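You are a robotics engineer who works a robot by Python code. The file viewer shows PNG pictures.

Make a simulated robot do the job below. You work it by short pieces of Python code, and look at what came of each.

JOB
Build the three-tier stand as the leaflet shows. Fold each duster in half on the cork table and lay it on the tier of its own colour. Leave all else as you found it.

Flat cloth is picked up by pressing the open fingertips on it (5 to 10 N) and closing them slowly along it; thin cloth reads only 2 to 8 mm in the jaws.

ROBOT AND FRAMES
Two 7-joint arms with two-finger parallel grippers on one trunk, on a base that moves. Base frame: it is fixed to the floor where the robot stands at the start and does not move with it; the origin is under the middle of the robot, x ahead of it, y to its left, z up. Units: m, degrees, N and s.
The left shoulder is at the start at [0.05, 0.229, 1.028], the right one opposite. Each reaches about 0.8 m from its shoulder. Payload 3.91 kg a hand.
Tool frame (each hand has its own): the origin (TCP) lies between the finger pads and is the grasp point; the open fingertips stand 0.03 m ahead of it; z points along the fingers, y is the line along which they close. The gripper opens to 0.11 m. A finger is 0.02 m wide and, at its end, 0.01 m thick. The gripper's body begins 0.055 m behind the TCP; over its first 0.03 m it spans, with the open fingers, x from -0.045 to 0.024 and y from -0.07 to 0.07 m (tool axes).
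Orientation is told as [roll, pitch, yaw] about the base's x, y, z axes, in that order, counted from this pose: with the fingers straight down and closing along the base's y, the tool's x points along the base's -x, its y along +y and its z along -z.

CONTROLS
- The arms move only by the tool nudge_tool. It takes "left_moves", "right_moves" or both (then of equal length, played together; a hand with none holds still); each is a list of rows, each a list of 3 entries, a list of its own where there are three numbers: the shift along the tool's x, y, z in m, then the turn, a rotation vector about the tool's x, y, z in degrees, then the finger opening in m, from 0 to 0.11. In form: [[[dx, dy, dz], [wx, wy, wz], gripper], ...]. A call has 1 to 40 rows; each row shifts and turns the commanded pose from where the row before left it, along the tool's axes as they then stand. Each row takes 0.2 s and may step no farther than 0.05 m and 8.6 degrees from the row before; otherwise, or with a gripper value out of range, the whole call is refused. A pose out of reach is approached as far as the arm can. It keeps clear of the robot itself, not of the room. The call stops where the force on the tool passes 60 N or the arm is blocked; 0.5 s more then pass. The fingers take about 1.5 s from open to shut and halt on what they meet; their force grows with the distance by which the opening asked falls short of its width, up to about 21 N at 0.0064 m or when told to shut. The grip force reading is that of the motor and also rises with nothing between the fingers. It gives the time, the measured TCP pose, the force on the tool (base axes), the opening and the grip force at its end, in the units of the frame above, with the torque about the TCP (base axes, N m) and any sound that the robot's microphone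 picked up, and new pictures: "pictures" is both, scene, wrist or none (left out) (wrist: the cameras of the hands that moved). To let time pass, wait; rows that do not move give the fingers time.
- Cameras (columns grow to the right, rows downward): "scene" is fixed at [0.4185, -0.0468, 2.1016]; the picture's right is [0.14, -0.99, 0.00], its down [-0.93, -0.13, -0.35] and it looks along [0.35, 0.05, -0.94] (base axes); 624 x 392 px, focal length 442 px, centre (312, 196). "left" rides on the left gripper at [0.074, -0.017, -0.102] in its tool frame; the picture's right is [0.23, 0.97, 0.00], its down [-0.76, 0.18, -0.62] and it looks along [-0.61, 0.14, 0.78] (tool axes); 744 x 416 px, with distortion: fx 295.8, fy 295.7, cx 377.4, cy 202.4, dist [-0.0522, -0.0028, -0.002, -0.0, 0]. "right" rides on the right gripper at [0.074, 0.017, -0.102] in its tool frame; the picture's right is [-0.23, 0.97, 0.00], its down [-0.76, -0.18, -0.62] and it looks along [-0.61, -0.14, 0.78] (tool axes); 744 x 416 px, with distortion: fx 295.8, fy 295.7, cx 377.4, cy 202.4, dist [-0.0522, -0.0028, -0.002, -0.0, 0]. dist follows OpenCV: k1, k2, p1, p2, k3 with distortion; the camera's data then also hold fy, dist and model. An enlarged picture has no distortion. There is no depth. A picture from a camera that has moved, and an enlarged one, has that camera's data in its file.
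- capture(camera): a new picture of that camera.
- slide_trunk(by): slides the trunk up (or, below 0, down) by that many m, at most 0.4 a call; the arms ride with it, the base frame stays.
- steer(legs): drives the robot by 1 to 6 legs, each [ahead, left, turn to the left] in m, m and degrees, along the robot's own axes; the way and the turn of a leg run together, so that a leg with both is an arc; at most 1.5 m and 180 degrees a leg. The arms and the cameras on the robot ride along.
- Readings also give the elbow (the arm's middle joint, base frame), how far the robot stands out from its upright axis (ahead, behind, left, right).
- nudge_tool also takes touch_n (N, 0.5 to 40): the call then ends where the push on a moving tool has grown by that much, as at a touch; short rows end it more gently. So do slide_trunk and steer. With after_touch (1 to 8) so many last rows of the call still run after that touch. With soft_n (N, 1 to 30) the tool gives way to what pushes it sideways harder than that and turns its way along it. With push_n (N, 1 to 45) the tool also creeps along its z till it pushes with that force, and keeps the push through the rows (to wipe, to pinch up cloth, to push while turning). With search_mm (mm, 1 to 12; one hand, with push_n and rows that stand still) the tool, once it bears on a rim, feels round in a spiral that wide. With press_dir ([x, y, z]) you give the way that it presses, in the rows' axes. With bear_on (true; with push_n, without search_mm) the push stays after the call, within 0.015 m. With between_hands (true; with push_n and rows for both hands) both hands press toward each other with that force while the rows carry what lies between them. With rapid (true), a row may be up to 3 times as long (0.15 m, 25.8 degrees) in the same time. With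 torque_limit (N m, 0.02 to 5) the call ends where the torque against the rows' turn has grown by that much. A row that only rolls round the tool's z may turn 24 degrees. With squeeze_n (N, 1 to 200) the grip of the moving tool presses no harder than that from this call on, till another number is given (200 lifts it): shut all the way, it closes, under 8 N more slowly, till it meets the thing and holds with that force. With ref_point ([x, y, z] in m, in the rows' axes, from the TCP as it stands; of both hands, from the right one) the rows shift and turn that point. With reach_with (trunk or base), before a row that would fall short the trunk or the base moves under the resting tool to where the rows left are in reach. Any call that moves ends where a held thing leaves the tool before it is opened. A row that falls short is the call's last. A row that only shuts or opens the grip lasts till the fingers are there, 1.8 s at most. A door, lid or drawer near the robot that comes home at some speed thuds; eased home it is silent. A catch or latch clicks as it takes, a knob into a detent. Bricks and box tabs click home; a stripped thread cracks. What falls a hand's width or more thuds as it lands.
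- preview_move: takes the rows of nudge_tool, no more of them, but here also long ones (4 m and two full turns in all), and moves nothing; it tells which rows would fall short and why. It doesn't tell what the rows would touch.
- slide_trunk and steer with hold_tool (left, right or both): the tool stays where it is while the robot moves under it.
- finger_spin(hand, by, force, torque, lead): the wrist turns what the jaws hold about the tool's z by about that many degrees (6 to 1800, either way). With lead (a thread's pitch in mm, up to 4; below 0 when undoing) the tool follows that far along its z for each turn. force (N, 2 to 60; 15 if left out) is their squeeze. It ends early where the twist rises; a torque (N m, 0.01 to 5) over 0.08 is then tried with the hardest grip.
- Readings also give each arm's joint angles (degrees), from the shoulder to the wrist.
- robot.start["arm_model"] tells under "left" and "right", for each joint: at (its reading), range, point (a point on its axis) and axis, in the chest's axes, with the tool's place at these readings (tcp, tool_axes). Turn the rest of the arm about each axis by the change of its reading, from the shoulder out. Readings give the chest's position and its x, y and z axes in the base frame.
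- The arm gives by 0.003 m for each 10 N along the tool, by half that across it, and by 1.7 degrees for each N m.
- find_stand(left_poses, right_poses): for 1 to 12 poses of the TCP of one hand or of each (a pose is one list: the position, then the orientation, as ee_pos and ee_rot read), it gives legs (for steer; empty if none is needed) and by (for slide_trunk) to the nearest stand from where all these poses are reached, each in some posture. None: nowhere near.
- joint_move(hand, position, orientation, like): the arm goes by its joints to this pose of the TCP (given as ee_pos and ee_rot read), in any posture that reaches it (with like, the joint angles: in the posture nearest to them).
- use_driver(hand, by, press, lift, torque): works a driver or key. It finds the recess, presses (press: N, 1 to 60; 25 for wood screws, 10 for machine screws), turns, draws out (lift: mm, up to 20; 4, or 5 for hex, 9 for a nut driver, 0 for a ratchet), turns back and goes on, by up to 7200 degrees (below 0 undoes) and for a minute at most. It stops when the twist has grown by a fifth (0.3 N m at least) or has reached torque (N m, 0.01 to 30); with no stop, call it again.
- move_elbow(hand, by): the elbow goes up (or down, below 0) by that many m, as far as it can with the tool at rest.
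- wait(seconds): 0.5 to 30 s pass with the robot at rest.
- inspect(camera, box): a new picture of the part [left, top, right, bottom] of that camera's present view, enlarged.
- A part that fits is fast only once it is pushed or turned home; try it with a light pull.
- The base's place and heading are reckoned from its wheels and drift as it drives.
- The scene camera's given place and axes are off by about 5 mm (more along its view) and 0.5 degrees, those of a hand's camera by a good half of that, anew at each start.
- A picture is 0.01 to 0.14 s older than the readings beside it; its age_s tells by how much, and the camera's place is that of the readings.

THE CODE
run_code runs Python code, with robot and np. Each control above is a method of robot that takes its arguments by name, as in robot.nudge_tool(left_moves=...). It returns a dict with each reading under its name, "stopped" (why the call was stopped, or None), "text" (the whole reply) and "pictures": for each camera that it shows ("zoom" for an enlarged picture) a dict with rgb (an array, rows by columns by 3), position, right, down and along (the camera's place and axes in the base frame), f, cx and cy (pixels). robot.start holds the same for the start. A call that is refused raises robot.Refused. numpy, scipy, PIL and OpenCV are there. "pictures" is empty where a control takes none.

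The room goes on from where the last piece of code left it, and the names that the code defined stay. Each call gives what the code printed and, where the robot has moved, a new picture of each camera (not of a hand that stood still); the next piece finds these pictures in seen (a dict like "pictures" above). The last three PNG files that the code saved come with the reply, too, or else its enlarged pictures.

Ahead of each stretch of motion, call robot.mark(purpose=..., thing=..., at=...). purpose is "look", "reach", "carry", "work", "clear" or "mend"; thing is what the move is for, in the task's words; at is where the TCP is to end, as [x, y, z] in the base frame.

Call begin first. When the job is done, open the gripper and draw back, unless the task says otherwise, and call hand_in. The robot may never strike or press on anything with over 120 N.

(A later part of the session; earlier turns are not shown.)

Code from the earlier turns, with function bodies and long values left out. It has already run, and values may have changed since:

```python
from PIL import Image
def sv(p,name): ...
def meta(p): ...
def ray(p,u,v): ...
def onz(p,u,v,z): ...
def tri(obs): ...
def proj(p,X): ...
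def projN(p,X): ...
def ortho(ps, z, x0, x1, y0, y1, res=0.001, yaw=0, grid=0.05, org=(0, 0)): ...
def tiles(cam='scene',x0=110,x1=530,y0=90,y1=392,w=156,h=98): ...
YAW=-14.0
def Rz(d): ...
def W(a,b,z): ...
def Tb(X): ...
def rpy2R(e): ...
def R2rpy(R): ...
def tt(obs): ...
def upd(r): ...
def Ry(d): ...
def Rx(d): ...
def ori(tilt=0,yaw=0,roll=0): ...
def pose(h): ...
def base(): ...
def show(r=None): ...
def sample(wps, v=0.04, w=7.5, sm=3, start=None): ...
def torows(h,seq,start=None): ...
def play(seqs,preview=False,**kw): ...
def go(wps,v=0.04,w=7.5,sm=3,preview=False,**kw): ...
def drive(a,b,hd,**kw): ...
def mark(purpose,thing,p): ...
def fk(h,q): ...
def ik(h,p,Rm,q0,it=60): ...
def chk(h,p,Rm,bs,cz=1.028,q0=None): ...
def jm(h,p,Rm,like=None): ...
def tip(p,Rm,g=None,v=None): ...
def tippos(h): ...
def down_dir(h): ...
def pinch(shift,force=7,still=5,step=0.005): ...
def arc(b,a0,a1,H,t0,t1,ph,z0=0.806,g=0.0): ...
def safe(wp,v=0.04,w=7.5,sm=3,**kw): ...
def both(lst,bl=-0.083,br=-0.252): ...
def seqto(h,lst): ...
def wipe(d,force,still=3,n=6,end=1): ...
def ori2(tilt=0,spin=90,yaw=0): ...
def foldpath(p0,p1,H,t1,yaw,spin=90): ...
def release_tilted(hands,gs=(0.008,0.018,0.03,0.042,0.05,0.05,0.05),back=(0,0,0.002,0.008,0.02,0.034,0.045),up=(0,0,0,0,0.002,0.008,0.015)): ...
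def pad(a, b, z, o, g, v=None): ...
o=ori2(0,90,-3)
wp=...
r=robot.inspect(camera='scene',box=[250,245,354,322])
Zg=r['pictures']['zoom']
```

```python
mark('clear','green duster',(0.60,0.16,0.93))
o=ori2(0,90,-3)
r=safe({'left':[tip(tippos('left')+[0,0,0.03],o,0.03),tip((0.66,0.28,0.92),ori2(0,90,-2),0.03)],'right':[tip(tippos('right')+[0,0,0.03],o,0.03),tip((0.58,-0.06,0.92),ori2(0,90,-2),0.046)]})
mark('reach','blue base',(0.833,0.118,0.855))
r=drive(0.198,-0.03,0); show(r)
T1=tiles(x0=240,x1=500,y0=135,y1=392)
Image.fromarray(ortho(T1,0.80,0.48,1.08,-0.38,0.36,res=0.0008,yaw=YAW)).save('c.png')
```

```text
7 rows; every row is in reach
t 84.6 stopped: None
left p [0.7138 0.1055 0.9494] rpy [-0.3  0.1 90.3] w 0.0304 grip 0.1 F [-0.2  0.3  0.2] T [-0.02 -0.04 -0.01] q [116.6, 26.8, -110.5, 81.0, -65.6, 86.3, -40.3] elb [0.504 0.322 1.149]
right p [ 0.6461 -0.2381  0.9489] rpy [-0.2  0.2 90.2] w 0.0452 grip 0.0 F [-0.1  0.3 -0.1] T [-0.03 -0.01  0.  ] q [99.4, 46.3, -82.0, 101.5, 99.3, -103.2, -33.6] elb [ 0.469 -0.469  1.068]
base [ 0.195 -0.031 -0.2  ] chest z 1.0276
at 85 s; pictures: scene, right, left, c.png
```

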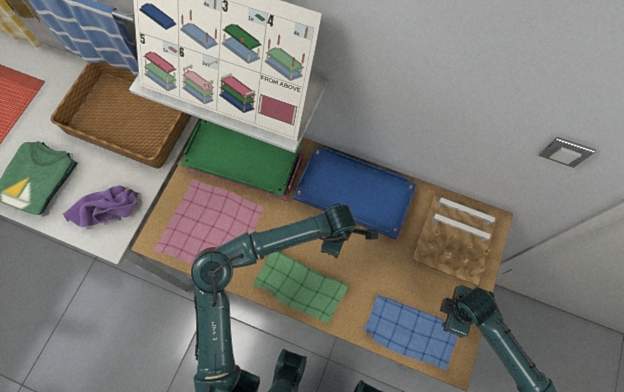

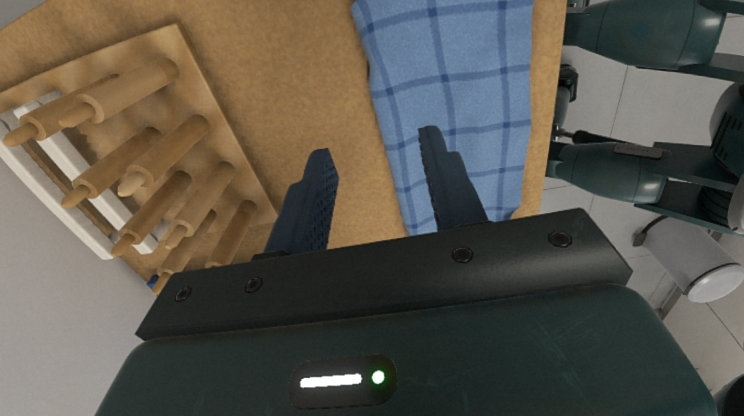

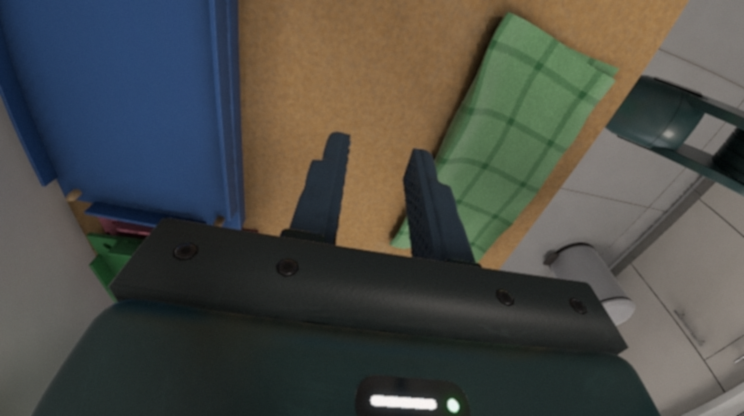

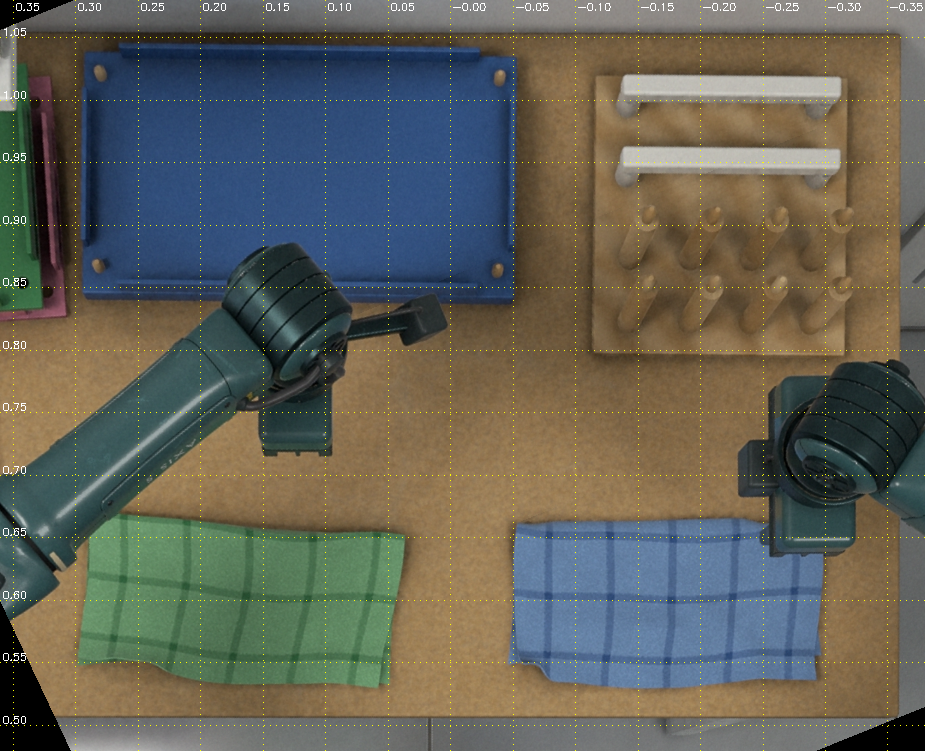

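```python
L10,R10=seen['left'],seen['right']
r=robot.inspect(camera='left',box=[20,60,330,260]); ZL10=r['pictures']['zoom']; sv(ZL10,'a.png')
print('base front bottom',Tb(onz(L10,238,20,0.801)),Tb(onz(L10,243,220,0.801)))
r=safe({'left':[tip((0.80,0.115,0.905),ori2(0,90,0),0.03),tip((0.827,0.118,0.872),ori2(0,90,0),0.03,0.025)]}); show(r)
r=robot.inspect(camera='left',box=[180,0,560,260]); ZL11=r['pictures']['zoom']; sv(ZL11,'b.png')
```

```text
base front bottom [0.8272 0.0823 0.801 ] [0.8306 0.289  0.801 ]
6 rows; every row is in reach
t 86.1 stopped: None
left p [0.8267 0.118  0.9017] rpy [ 0.1  0.1 89.9] w 0.0304 grip 0.1 F [-0.2  0.1  0.4] T [-0.01 -0.03 -0.01] q [102.6, 9.7, -110.3, 37.5, -68.0, 89.3, -64.5] elb [0.548 0.232 1.088]
right p [ 0.6462 -0.2385  0.9489] rpy [-0.2  0.2 90.2] w 0.0452 grip 0.0 F [-0.2  0.   0.1] T [-0.   -0.04 -0.01] q [99.4, 46.3, -82.0, 101.5, 99.2, -103.2, -33.6] elb [ 0.469 -0.471  1.068]
base [ 0.195 -0.031 -0.2  ] chest z 1.0276
  > left joints allow a turn about the tool's z of: [110.0, -240.0]
at 86 s; pictures: scene, left, a.png, b.png
```

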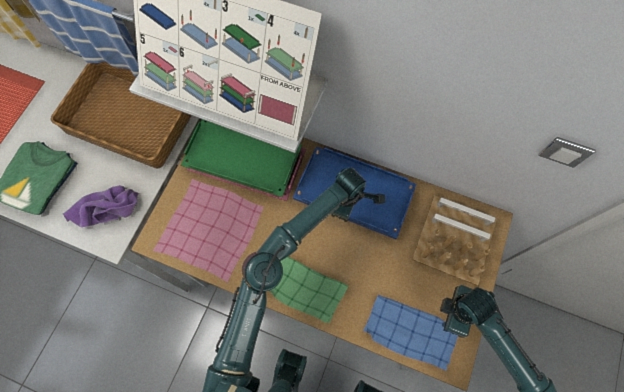

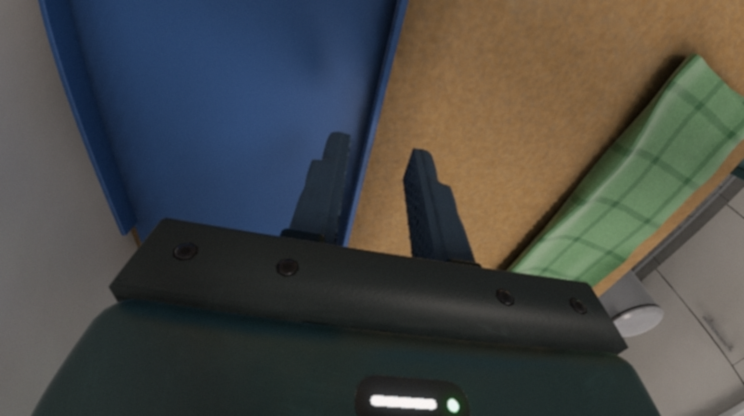

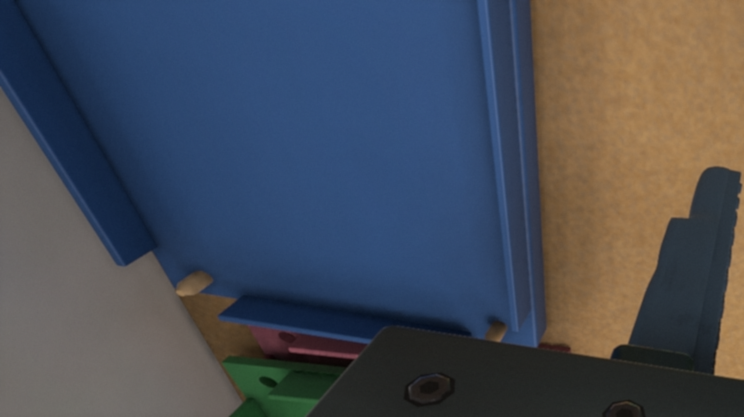

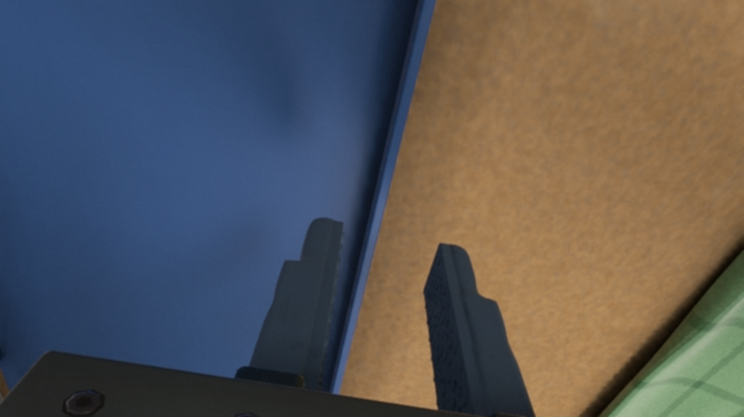

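```python
for z in(0.83,0.835,0.84,0.845,0.85):
    print(z,Tb(onz(ZL11,410,70,z)),Tb(onz(ZL11,360,290,z)),'|',Tb(onz(ZL10,487,50,z)),Tb(onz(ZL10,510,300,z)))
for z in(0.815,0.82,0.825): print('rim foot',z,Tb(onz(ZL10,512,50,z)),'plate edge',Tb(onz(ZL10,518,50,z)))
```

```text
0.83 [0.8288 0.0697 0.83  ] [0.8281 0.1623 0.83  ] | [0.8331 0.1139 0.83  ] [0.8344 0.2421 0.83  ]
0.835 [0.8292 0.069  0.835 ] [0.8285 0.1589 0.835 ] | [0.8308 0.1121 0.835 ] [0.8321 0.2374 0.835 ]
0.84 [0.8296 0.0683 0.84  ] [0.829  0.1556 0.84  ] | [0.8285 0.1103 0.84  ] [0.8297 0.2327 0.84  ]
0.845 [0.8301 0.0676 0.845 ] [0.8294 0.1522 0.845 ] | [0.8262 0.1084 0.845 ] [0.8274 0.228  0.845 ]
0.85 [0.8305 0.0669 0.85  ] [0.8299 0.1489 0.85  ] | [0.8239 0.1066 0.85  ] [0.8251 0.2233 0.85  ]
rim foot 0.815 [0.8299 0.117  0.815 ] plate edge [0.8274 0.1164 0.815 ]
rim foot 0.82 [0.8278 0.1152 0.82  ] plate edge [0.8254 0.1147 0.82  ]
rim foot 0.825 [0.8257 0.1134 0.825 ] plate edge [0.8234 0.1129 0.825 ]
at 86 s; pictures: none, as the robot has not moved
```

```python
o=ori2(0,90,0)
r=safe({'left':[tip((0.829,0.118,0.85),o,0.028),tip((0.829,0.118,0.823),o,0.024,0.015)]},v=0.02,sm=2)
p,Rm=pose('left'); r=play({'left':[(p,Rm,0.0)]}); show(r)
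mark('carry','blue base',(0.734,0.076,0.853))
r=safe({'left':[(p+[-0.012,-0.003,0.0003],Rm,0.0)]},v=0.005,sm=1,touch_n=15); show(r)
```

```text
4 rows; every row is in reach
t 88.1 stopped: None
left p [0.8293 0.1175 0.853 ] rpy [-0.1  0.  89.9] w 0.004 grip 21.0 F [-0.7  0.3  0.3] T [-0.02 -0.07 -0.03] q [98.2, 9.9, -110.9, 38.3, -69.6, 84.5, -64.0] elb [0.552 0.232 1.064]
right p [ 0.6461 -0.2386  0.9491] rpy [-0.2  0.2 90.2] w 0.0452 grip 0.1 F [-0.   0.2  0.2] T [-0.02 -0.   -0.01] q [99.4, 46.3, -82.0, 101.5, 99.2, -103.2, -33.6] elb [ 0.469 -0.471  1.068]
base [ 0.195 -0.031 -0.2  ] chest z 1.0274
  > left joints allow a turn about the tool's z of: [110.0, -240.0]
3 rows; every row is in reach
t 89.2 stopped: None
left p [0.8202 0.116  0.8531] rpy [-0.3 -0.3 90.4] w 0.004 grip 21.0 F [8.1 2.  0.1] T [-0.09 -0.12 -0.04] q [99.4, 12.3, -111.2, 44.6, -70.2, 83.4, -60.0] elb [0.55  0.245 1.071]
right p [ 0.6466 -0.2385  0.9488] rpy [-0.2  0.2 90.2] w 0.0452 grip 0.1 F [-0.1  0.2  0. ] T [-0.03 -0.02  0.  ] q [99.4, 46.3, -82.0, 101.5, 99.3, -103.2, -33.6] elb [ 0.469 -0.471  1.068]
base [ 0.195 -0.031 -0.2  ] chest z 1.0277
  > left joints allow a turn about the tool's z of: [110.0, -240.0]
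at 89 s; pictures: scene, left
```

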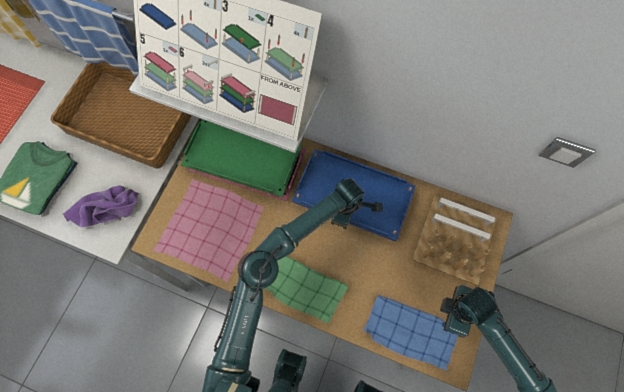

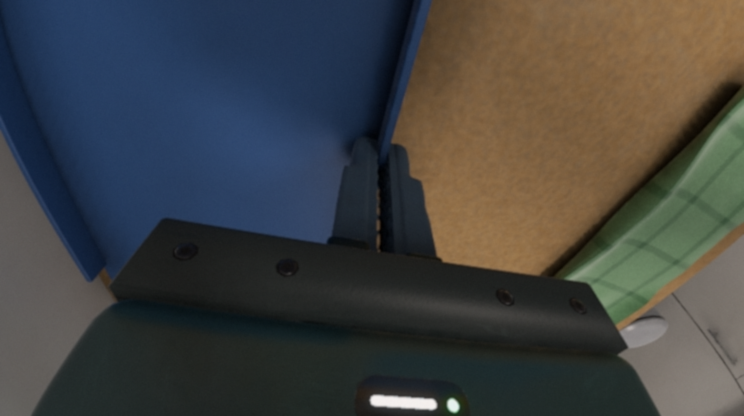

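```python
p1,Rm1=pose('left')
r=safe({'left':[(np.array([0.734,0.076,0.8533]),ori2(0,90,0.3),0.0)]},v=0.012,sm=3); show(r)
T2=tiles(x0=280,x1=500,y0=145,y1=290)
Image.fromarray(ortho(T2,0.812,0.65,1.05,-0.33,0.33,res=0.0006,yaw=YAW)).save('c.png')
```

```text
10 rows; every row is in reach
t 91.7 stopped: None
left p [0.7343 0.0782 0.8535] rpy [-0.3 -0.2 91.5] w 0.005 grip 20.9 F [6.  4.9 0. ] T [ 0.16 -0.2   0.41] q [106.7, 21.0, -113.9, 76.9, -70.7, 76.9, -37.9] elb [0.531 0.292 1.105]
right p [ 0.6464 -0.2383  0.9489] rpy [-0.2  0.2 90.2] w 0.0452 grip 0.1 F [-0.3 -0.1  0. ] T [-0.   -0.03  0.  ] q [99.4, 46.3, -82.0, 101.5, 99.3, -103.2, -33.6] elb [ 0.469 -0.471  1.068]
base [ 0.195 -0.031 -0.2  ] chest z 1.0275
  > left joints allow a turn about the tool's z of: [130.0, -220.0]
at 92 s; pictures: scene, left, c.png
```

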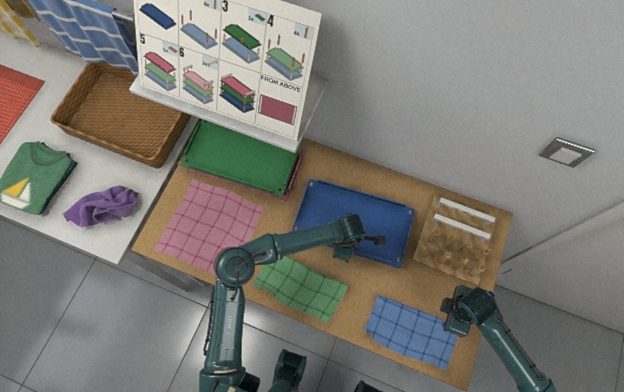

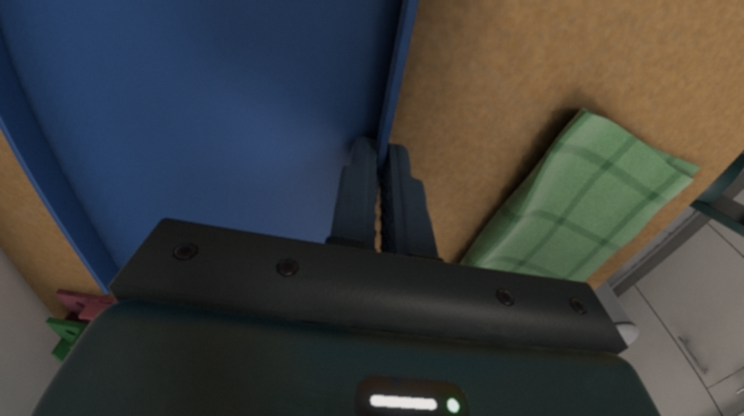

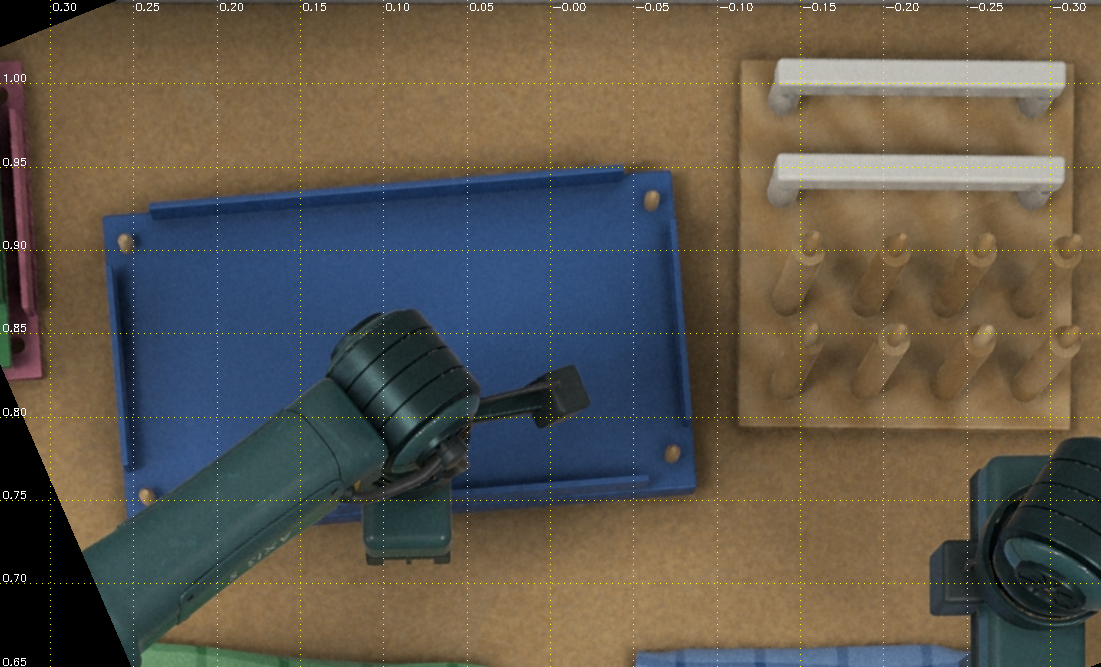

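```python
print('fold',Tb(onz(R10,352,8,0.809)),Tb(onz(R10,370,90,0.809)),Tb(onz(R10,407,233,0.809)),'front',Tb(onz(R10,532,60,0.805)),Tb(onz(R10,521,200,0.805)))
mark('clear','blue base',(0.72,0.06,0.92))
p,Rm=pose('left'); r=play({'left':[(p,Rm,0.024)]})
mark('reach','blue duster',(0.64,-0.17,0.835))
o=ori2(0,90,0)
wp={'left':[tip((0.733,0.077,0.865),o,0.03),tip((0.66,-0.05,0.875),o,0.04),tip((0.638,-0.078,0.84),o,0.04),tip((0.638,-0.078,0.826),o,0.04,0.02)],
    'right':[tip((0.645,-0.245,0.91),o,0.04),tip((0.641,-0.265,0.875),o,0.04),tip((0.640,-0.268,0.84),o,0.04),tip((0.640,-0.268,0.826),o,0.04,0.02)]}
r=safe(wp,v=0.035); show(r)
```

```text
fold [ 0.6507 -0.2964  0.809 ] [ 0.6521 -0.2379  0.809 ] [ 0.6492 -0.0724  0.809 ] front [ 0.5226 -0.2323  0.805 ] [ 0.5224 -0.0893  0.805 ]
10 rows; every row is in reach
t 95.1 stopped: None
left p [ 0.6318 -0.0798  0.8596] rpy [ 0.7  0.3 88.8] w 0.04 grip 0.0 F [-0.1  0.1  0.4] T [-0.02 -0.01  0.  ] q [109.4, 3.3, -110.0, 84.6, -67.3, 74.2, -16.5] elb [0.54  0.196 1.124]
right p [ 0.6401 -0.2676  0.8557] rpy [-0.1 -0.1 90.1] w 0.0402 grip 0.0 F [-0.1  0.4  0.2] T [-0.06 -0.01  0.  ] q [89.5, 53.2, -86.0, 106.8, 90.7, -93.4, -36.7] elb [ 0.445 -0.496  1.027]
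base [ 0.195 -0.031 -0.2  ] chest z 1.0272
  > left joints allow a turn about the tool's z of: [160.0, -210.0]
  > right joints allow a turn about the tool's z of: [210.0, -130.0]
at 95 s; pictures: scene, right, left
```

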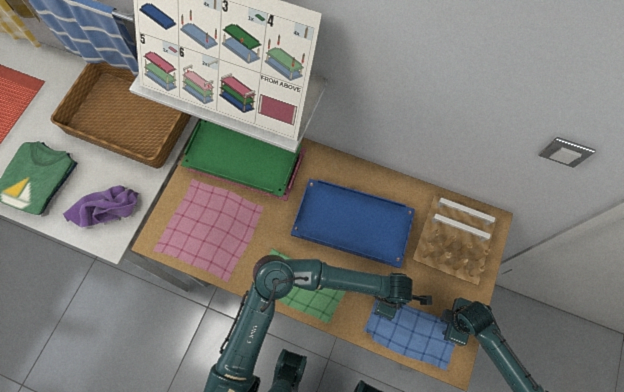

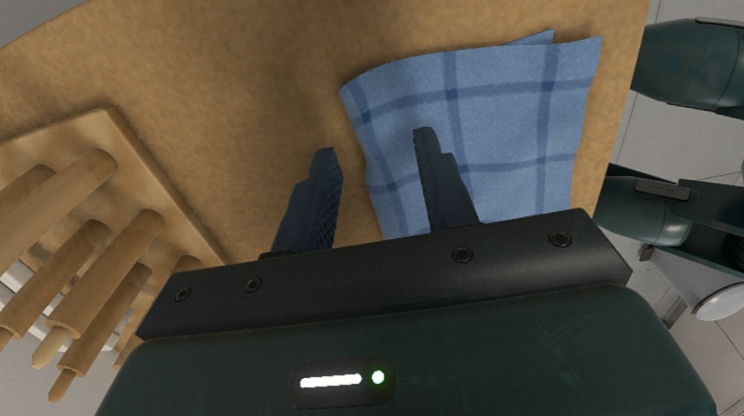

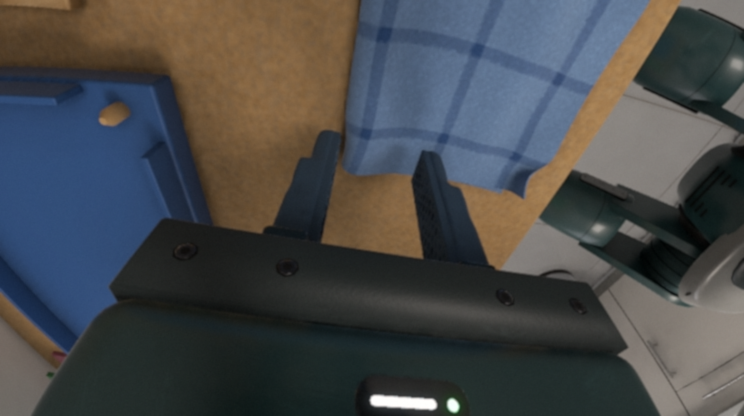

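```python
L12,R12=seen['left'],seen['right']
fl=Tb(onz(L12,345,135,0.808)); fr=Tb(onz(R12,355,130,0.809))
print('fold L',fl,'corner',Tb(onz(L12,343,170,0.808)),'stripe',Tb(onz(L12,367,133,0.809)),'R',fr,'corner',Tb(onz(R12,340,91,0.809)),'stripe',Tb(onz(R12,366,116,0.81)))
g=0.044
wp={'left':[pad(fl[0]+0.006,-0.076,0.822,o,g),pad(fl[0]+0.006,-0.076,0.8075,o,g)],'right':[pad(fr[0]+0.006,-0.268,0.822,o,g),pad(fr[0]+0.006,-0.268,0.809,o,g)]}
r=safe(wp,v=0.015,sm=2)
mark('work','blue duster',(0.62,-0.17,0.834))
r=pinch({'left':(-0.013,0,0),'right':(-0.012,0,0)},force=7,still=4,step=0.0044); show(r); print(tippos('left'),tippos('right'))
r=robot.inspect(camera='left',box=[290,80,470,182]); sv(r['pictures']['zoom'],'a.png')
r=robot.inspect(camera='right',box=[280,60,460,162]); sv(r['pictures']['zoom'],'b.png')
```

```text
fold L [ 0.6492 -0.077   0.808 ] corner [ 0.6471 -0.0536  0.808 ] stripe [ 0.6373 -0.0812  0.809 ] R [ 0.6499 -0.2766  0.809 ] corner [ 0.6515 -0.2985  0.809 ] stripe [ 0.642  -0.2833  0.81  ]
3 rows; every row is in reach
t 99.5 stopped: None
left p [ 0.6233 -0.0759  0.8337] rpy [-0.3  0.4 90.4] w 0.0068 grip 11.5 F [ 3.2 -0.9  5.8] T [-0.   -0.08 -0.03] q [107.9, 3.9, -112.0, 88.3, -70.6, 70.4, -11.8] elb [0.544 0.2   1.116]
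right p [ 0.6239 -0.2673  0.835 ] rpy [-0.6  0.2 89.8] w 0.0048 grip 5.5 F [3.  0.5 7.4] T [-0.04 -0.05  0.01] q [86.9, 55.3, -86.6, 111.1, 88.1, -91.3, -34.2] elb [ 0.437 -0.503  1.018]
base [ 0.195 -0.031 -0.2  ] chest z 1.0269
  > left joints allow a turn about the tool's z of: [160.0, -210.0]
  > right joints allow a turn about the tool's z of: [200.0, -130.0]
[ 0.6234 -0.0761  0.8037] [ 0.6242 -0.2674  0.805 ]
at 100 s; pictures: scene, right, left, a.png, b.png
```

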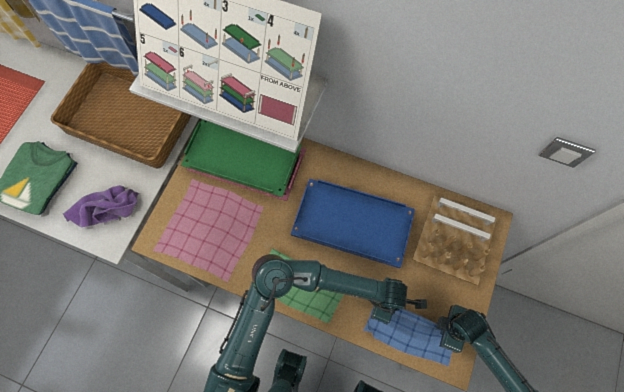

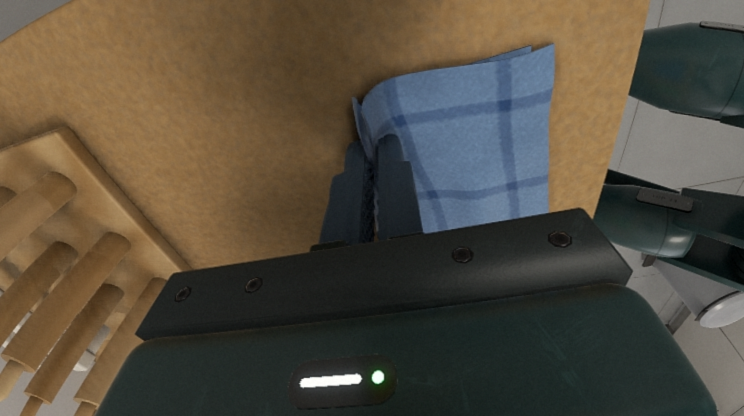

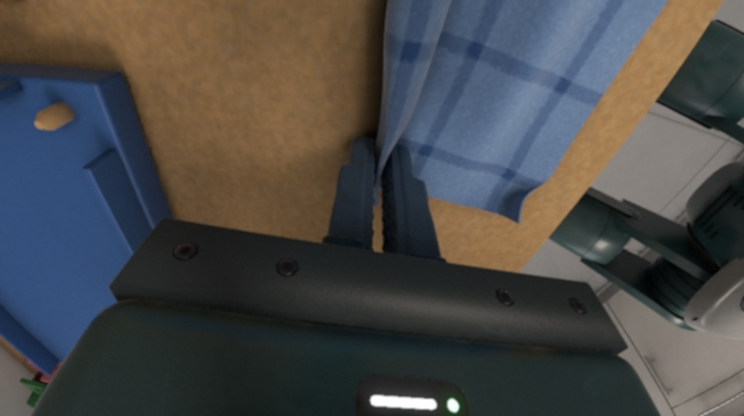

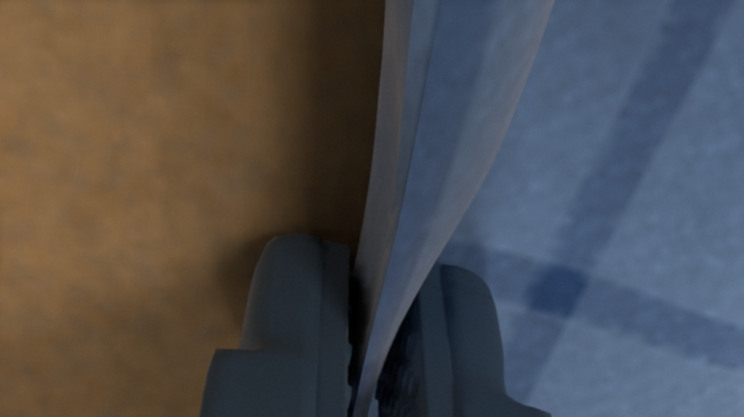

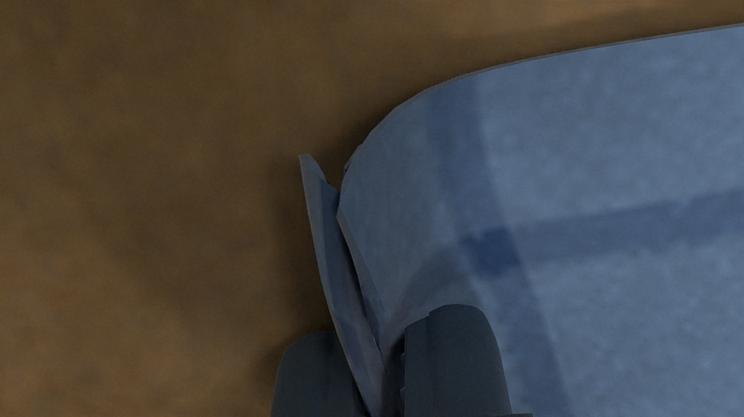

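```python
BC=np.array([0.827,0.0855]); BY=4.6
def B(u,v,z): 
    x=Rz(BY)@np.array([u,v,0]); return np.array([BC[0]+x[0],BC[1]+x[1],z])
mark('carry','blue duster',B(-0.05,0,0.85))
vl,vr=0.0985,-0.0925
wp={'left':[tip((0.60,-0.076,0.86),ori2(0,90,0),0.0,0.02),tip((0.60,-0.07,0.945),ori2(10,90,0),0.0,0.025),tip(B(-0.12,vl-0.03,0.965),ori2(28,90,3),0.0),tip(B(0.055,vl,0.955),ori2(42,90,BY),0.0)],
    'right':[tip((0.60,-0.267,0.861),ori2(0,90,0),0.0,0.02),tip((0.60,-0.261,0.946),ori2(10,90,0),0.0,0.025),tip(B(-0.12,vr-0.03,0.966),ori2(28,90,3),0.0),tip(B(0.055,vr,0.956),ori2(42,90,BY),0.0)]}
r=safe(wp,v=0.025,sm=4); show(r); print(tippos('left'),tippos('right'))
r=robot.inspect(camera='scene',box=[280,150,430,280]); sv(r['pictures']['zoom'],'c.png')
```

```text
26 rows; every row is in reach
t 105.1 stopped: None
left p [0.8534 0.1849 0.9727] rpy [-41.6  -0.4  94.3] w 0.0028 grip 20.7 F [-0.2 -0.4  0.5] T [0.01 0.05 0.02] q [116.6, 33.9, -116.1, 80.7, -100.9, 57.1, -33.0] elb [0.49  0.356 1.139]
right p [ 0.8682 -0.0047  0.9725] rpy [-41.3  -0.2  94.5] w 0.0036 grip 2.7 F [0.1 0.5 0.2] T [-0.06  0.06 -0.01] q [98.5, 0.4, -87.0, 53.6, 63.2, -70.6, -37.4] elb [ 0.551 -0.242  1.074]
base [ 0.195 -0.031 -0.2  ] chest z 1.027
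  > left joints allow a turn about the tool's z of: [140.0, -210.0]
  > right joints allow a turn about the tool's z of: [240.0, -130.0]
[0.8733 0.1865 0.9503] [ 0.888  -0.0031  0.95  ]
at 105 s; pictures: scene, right, left, c.png
```

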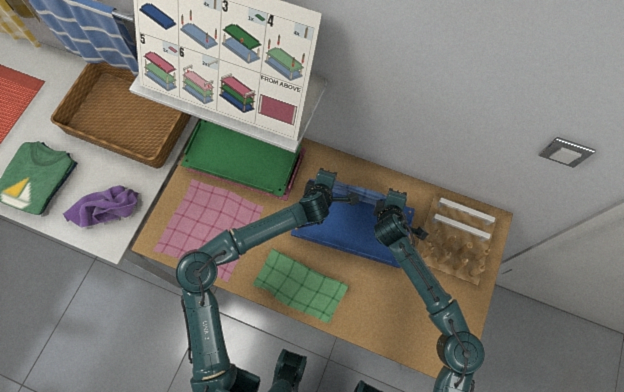

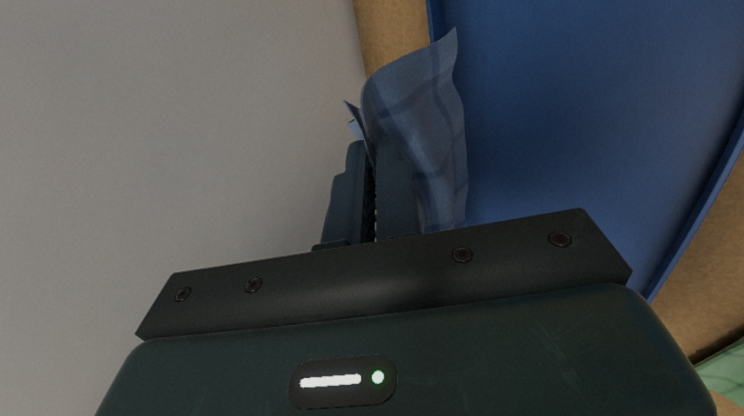

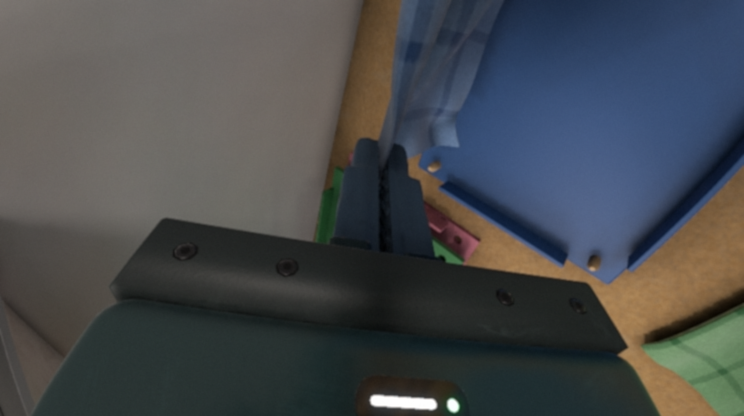

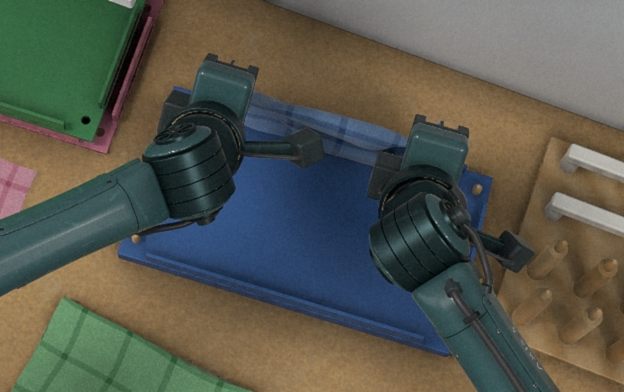

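```python
L13,R13=seen['left'],seen['right']
def toB(p): return np.r_[(Rz(-BY)@np.r_[p[0]-BC[0],p[1]-BC[1],0])[:2],p[2]]
for z in(0.84,0.85,0.86,0.87):
    print(z,'R corner',toB(Tb(onz(R13,456,27,z))),'L corner',toB(Tb(onz(L13,457,147,z))),'mid edge L cam',toB(Tb(onz(L13,490,40,z))),'R cam',toB(Tb(onz(R13,468,190,z))))
print('pins L',toB(Tb(onz(L13,434,166,0.826))),toB(Tb(onz(L13,595,263,0.826))))
r=robot.inspect(camera='left',box=[300,0,620,200]); sv(r['pictures']['zoom'],'a.png')
r=robot.inspect(camera='right',box=[240,10,620,240]); sv(r['pictures']['zoom'],'b.png')
```

```text
0.84 R corner [ 0.0676 -0.1259  0.84  ] L corner [0.0561 0.1215 0.84  ] mid edge L cam [0.0645 0.0422 0.84  ] R cam [0.0664 0.0125 0.84  ]
0.85 R corner [ 0.0618 -0.128   0.85  ] L corner [0.0526 0.117  0.85  ] mid edge L cam [0.0606 0.0413 0.85  ] R cam [0.0607 0.0034 0.85  ]
0.86 R corner [ 0.056 -0.13   0.86 ] L corner [0.0491 0.1126 0.86  ] mid edge L cam [0.0568 0.0404 0.86  ] R cam [ 0.0549 -0.0056  0.86  ]
0.87 R corner [ 0.0502 -0.1321  0.87  ] L corner [0.0456 0.1081 0.87  ] mid edge L cam [0.0529 0.0396 0.87  ] R cam [ 0.0492 -0.0147  0.87  ]
pins L [0.0744 0.1555 0.826 ] [-0.0765  0.1535  0.826 ]
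at 106 s; pictures: a.png, b.png
```

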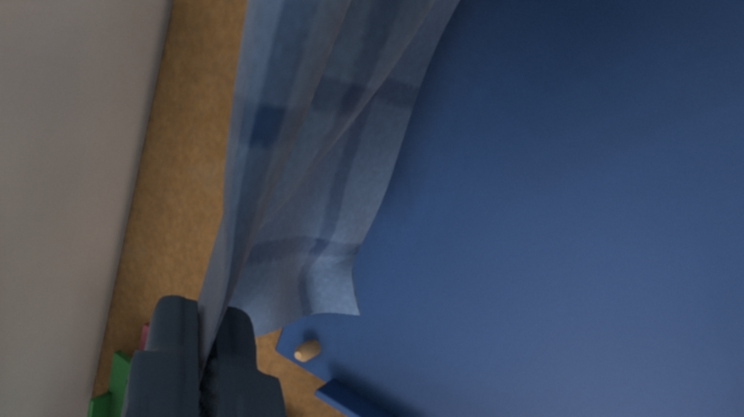

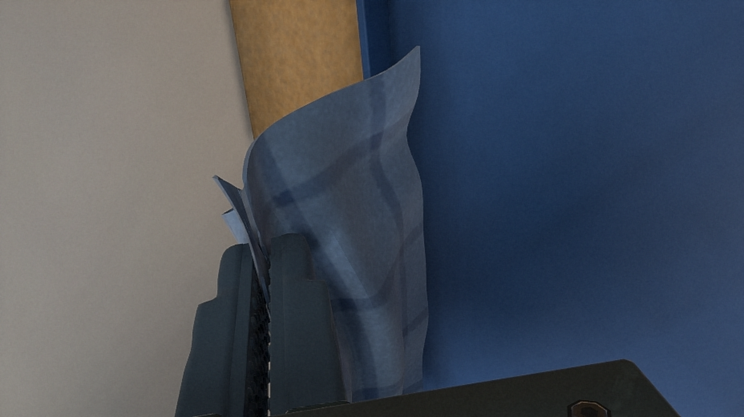

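```python
vl,vr=0.097,-0.094
def laypath(v,zf,dz=0,t=42):
    o_=ori2(t,90,BY)
    return [tip(B(0.068,v,zf+0.112+dz),o_,0.0),tip(B(0.05,v,zf+0.088+dz),o_,0.0),tip(B(0.0,v,zf+0.042+dz),o_,0.0),tip(B(-0.03,v,zf+0.016+dz),ori2(t+4,90,BY),0.0)]
r=safe({'left':laypath(vl,0.817),'right':laypath(vr,0.817,0.001)},v=0.018); show(r); print(toB(tippos('left')),toB(tippos('right')))
r=robot.inspect(camera='scene',box=[285,170,425,275]); sv(r['pictures']['zoom'],'c.png')
```

```text
12 rows; every row is in reach
t 108.7 stopped: None
left p [0.7684 0.1778 0.8541] rpy [-45.9   0.1  94.7] w 0.0028 grip 20.9 F [ 0.  -0.5  0.8] T [0.01 0.09 0.01] q [110.8, 42.5, -124.3, 108.2, -132.2, 55.7, 0.3] elb [0.474 0.396 1.102]
right p [ 0.7833 -0.0122  0.8542] rpy [-45.8   0.1  94.8] w 0.0036 grip 3.2 F [0.3 0.7 0.7] T [-0.05  0.12  0.  ] q [89.8, 12.1, -97.0, 87.2, 44.6, -71.0, -8.9] elb [ 0.552 -0.306  1.024]
base [ 0.195 -0.031 -0.2  ] chest z 1.0267
  > left joints allow a turn about the tool's z of: [190.0, -220.0]
  > right joints allow a turn about the tool's z of: [240.0, -190.0]
[-0.0294  0.0967  0.8332] [-0.0299 -0.0938  0.8333]
at 109 s; pictures: scene, right, left, c.png
```

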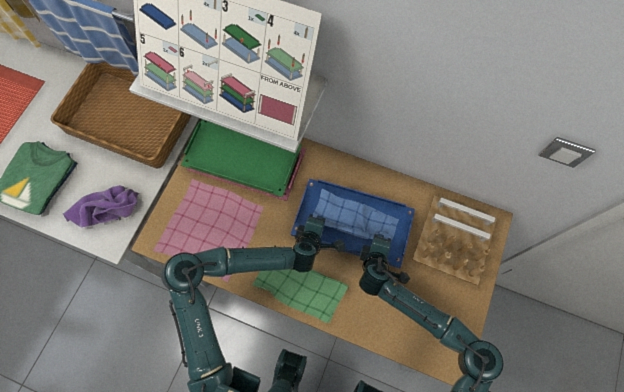

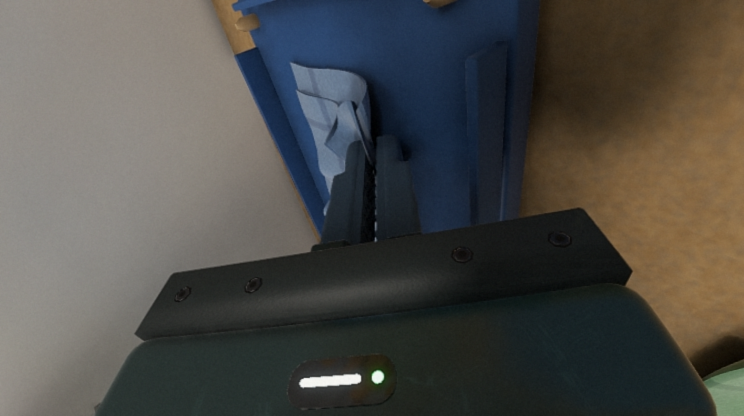

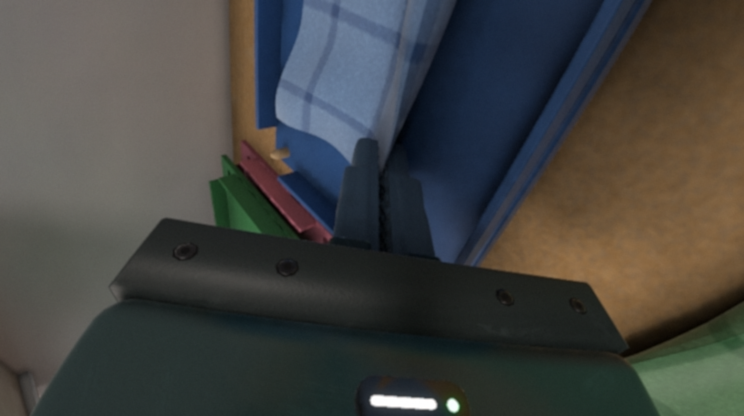

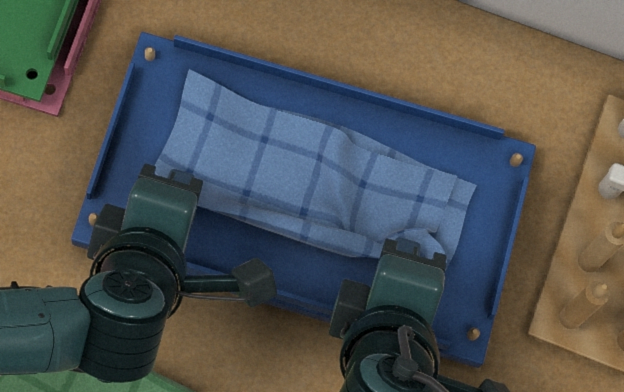

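```python
mark('clear','blue duster',B(-0.13,0,0.95))
sq=release_tilted(['left','right'],gs=(0.008,0.018,0.028,0.036,0.04,0.04,0.04,0.04,0.04),back=(0,0,0.002,0.008,0.02,0.04,0.065,0.085,0.095),up=(0,0,0,0,0.002,0.008,0.018,0.028,0.032))
pr=play(sq,preview=True)
r=play(sq); show(r)
r=robot.inspect(camera='scene',box=[285,170,425,275]); Z=r['pictures']['zoom']; sv(Z,'c.png')
```

```text
9 rows; every row is in reach
t 110.9 stopped: None
left p [0.7131 0.1736 0.9668] rpy [-46.    0.2  94.6] w 0.04 grip 0.0 F [ 0.2 -0.5  0.8] T [0.02 0.08 0.03] q [127.4, 48.2, -120.0, 119.8, -115.9, 65.7, -6.8] elb [0.427 0.417 1.153]
right p [ 0.7289 -0.0173  0.967 ] rpy [-46.1  -0.1  94.9] w 0.0398 grip 0.1 F [0.1 0.7 0.1] T [-0.08  0.06 -0.03] q [100.5, 15.7, -88.9, 99.9, 55.2, -83.8, -9.0] elb [ 0.543 -0.326  1.084]
base [ 0.195 -0.031 -0.2  ] chest z 1.028
  > left joints allow a turn about the tool's z of: [170.0, -190.0]
  > right joints allow a turn about the tool's z of: [240.0, -170.0]
at 111 s; pictures: scene, right, left, c.png
```

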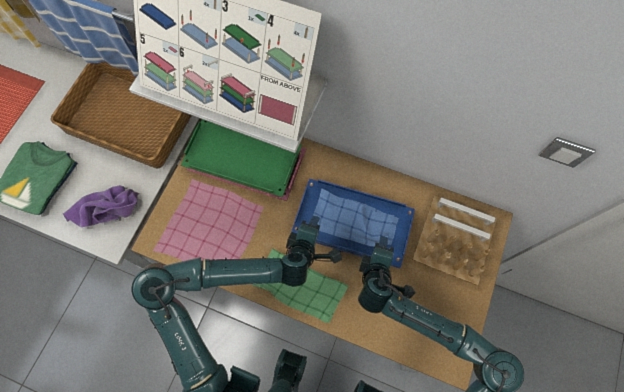

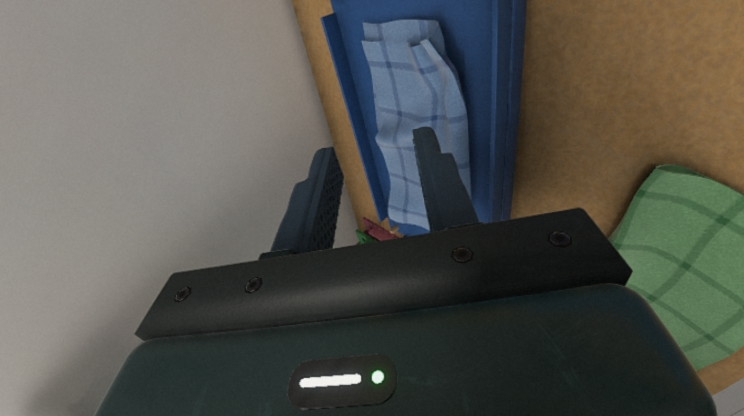

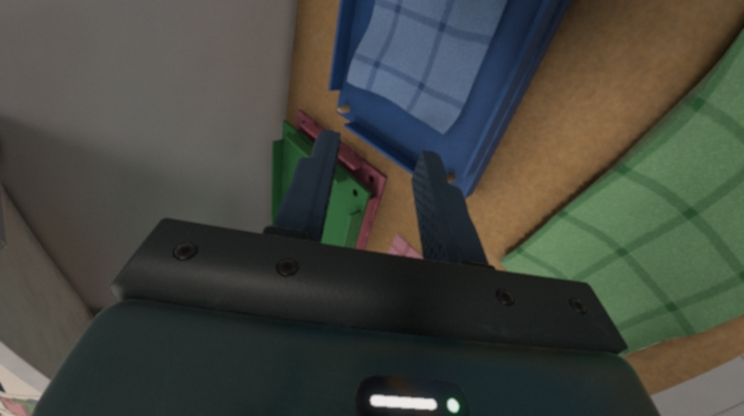

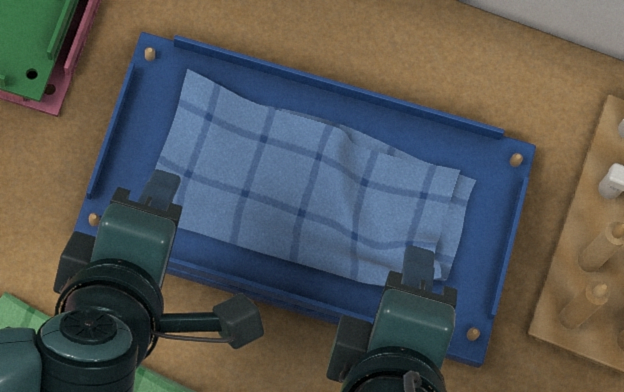

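```python
r=robot.inspect(camera='right',box=[310,0,530,160]); sv(r['pictures']['zoom'],'a.png')
r=robot.inspect(camera='left',box=[310,0,560,160]); sv(r['pictures']['zoom'],'b.png')
r=robot.inspect(camera='scene',box=[305,185,409,255]); Z=r['pictures']['zoom']
Image.fromarray(ortho([Z],0.815,-0.11,0.11,-0.18,0.18,res=0.0004,yaw=YAW+BY,grid=0.02,org=W(0.8385,0.091,0)[:2])).save('c.png')
```

```text
at 111 s; pictures: a.png, b.png, c.png
```

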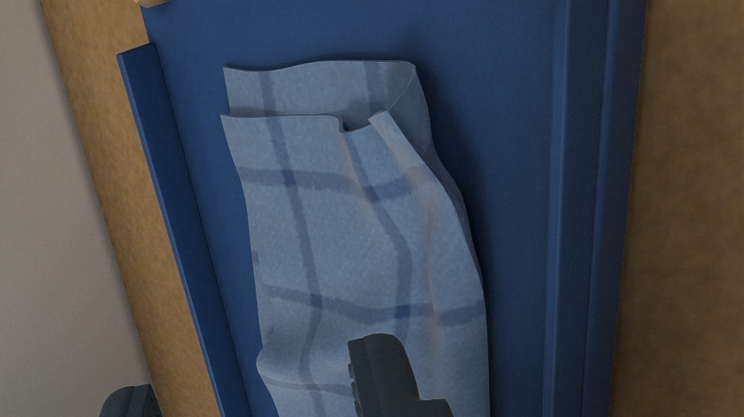

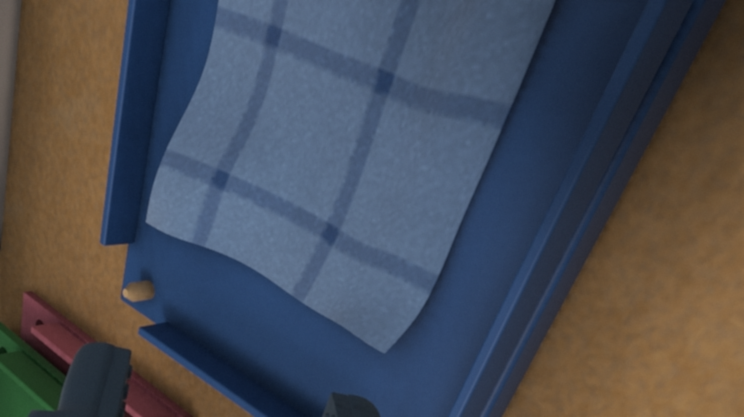

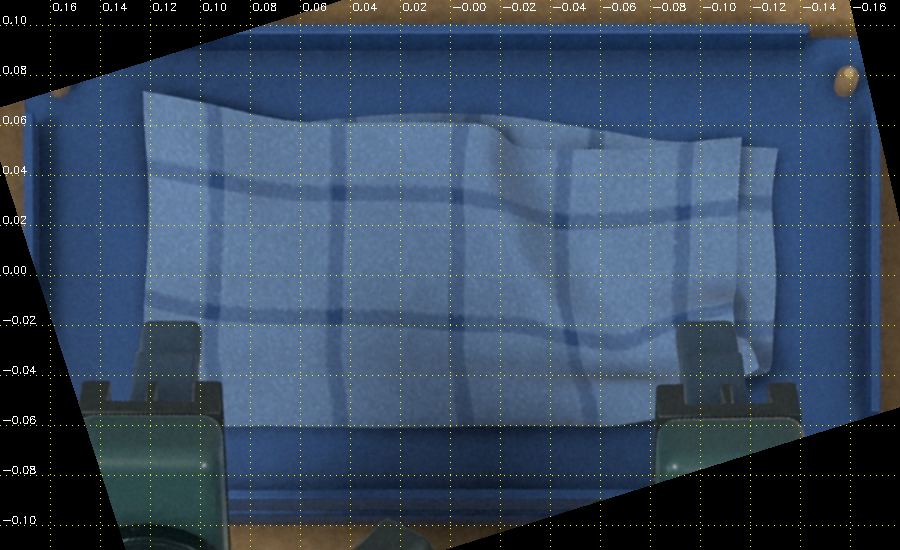

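```python
mark('work','blue duster',B(-0.065,-0.117,0.86))
o=ori2(22,90,BY)
wp={'right':[tip(B(-0.005,-0.10,0.87),o,0.0),tip(B(0.0,-0.10,0.8265),o,0.0,0.016),tip(B(-0.02,-0.104,0.8255),o,0.0,0.010),tip(B(-0.056,-0.113,0.8255),o,0.0,0.010),tip(B(-0.058,-0.113,0.86),o,0.0,0.02),tip(B(-0.085,-0.125,0.945),ori2(22,55,0),0.03)],
    'left':[((0.62,0.22,1.0),ori2(44,62,0),0.04),((0.58,0.24,1.0),ori2(42,45,0),0.04),((0.56,0.255,1.0),ori2(40,32,0),0.04),((0.54,0.27,1.0),ori2(38,12,0),0.04),((0.535,0.275,1.0),ori2(36,4,0),0.04),((0.53,0.28,1.0),ori2(35,0,0),0.04)]}
r=safe(wp,sm=2); show(r)
r=robot.inspect(camera='scene',box=[305,185,409,255]); Z=r['pictures']['zoom']
Image.fromarray(ortho([Z],0.815,-0.11,0.11,-0.18,0.18,res=0.0004,yaw=YAW+BY,grid=0.02,org=W(0.8385,0.091,0)[:2])).save('c.png')
```

```text
21 rows; every row is in reach
t 115.4 stopped: None
left p [0.5301 0.2796 0.9998] rpy [  0.2 -35.1  -0. ] w 0.04 grip 0.2 F [ 0.1 -0.4  0.3] T [0.04 0.03 0.  ] q [149.4, 89.2, -112.6, 142.6, -88.6, 91.0, -126.6] elb [0.265 0.508 1.039]
right p [ 0.7404 -0.046   0.9731] rpy [-18.5 -12.5  56.9] w 0.0302 grip 0.0 F [0.1 0.2 0.2] T [-0.05  0.02  0.  ] q [100.0, 13.0, -80.8, 80.4, 77.2, -94.2, 10.9] elb [ 0.546 -0.311  1.08 ]
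base [ 0.195 -0.031 -0.2  ] chest z 1.0236
  > left joints allow a turn about the tool's z of: [40.0, -290.0]
  > right joints allow a turn about the tool's z of: [170.0, -180.0]
at 115 s; pictures: scene, right, left, c.png
```

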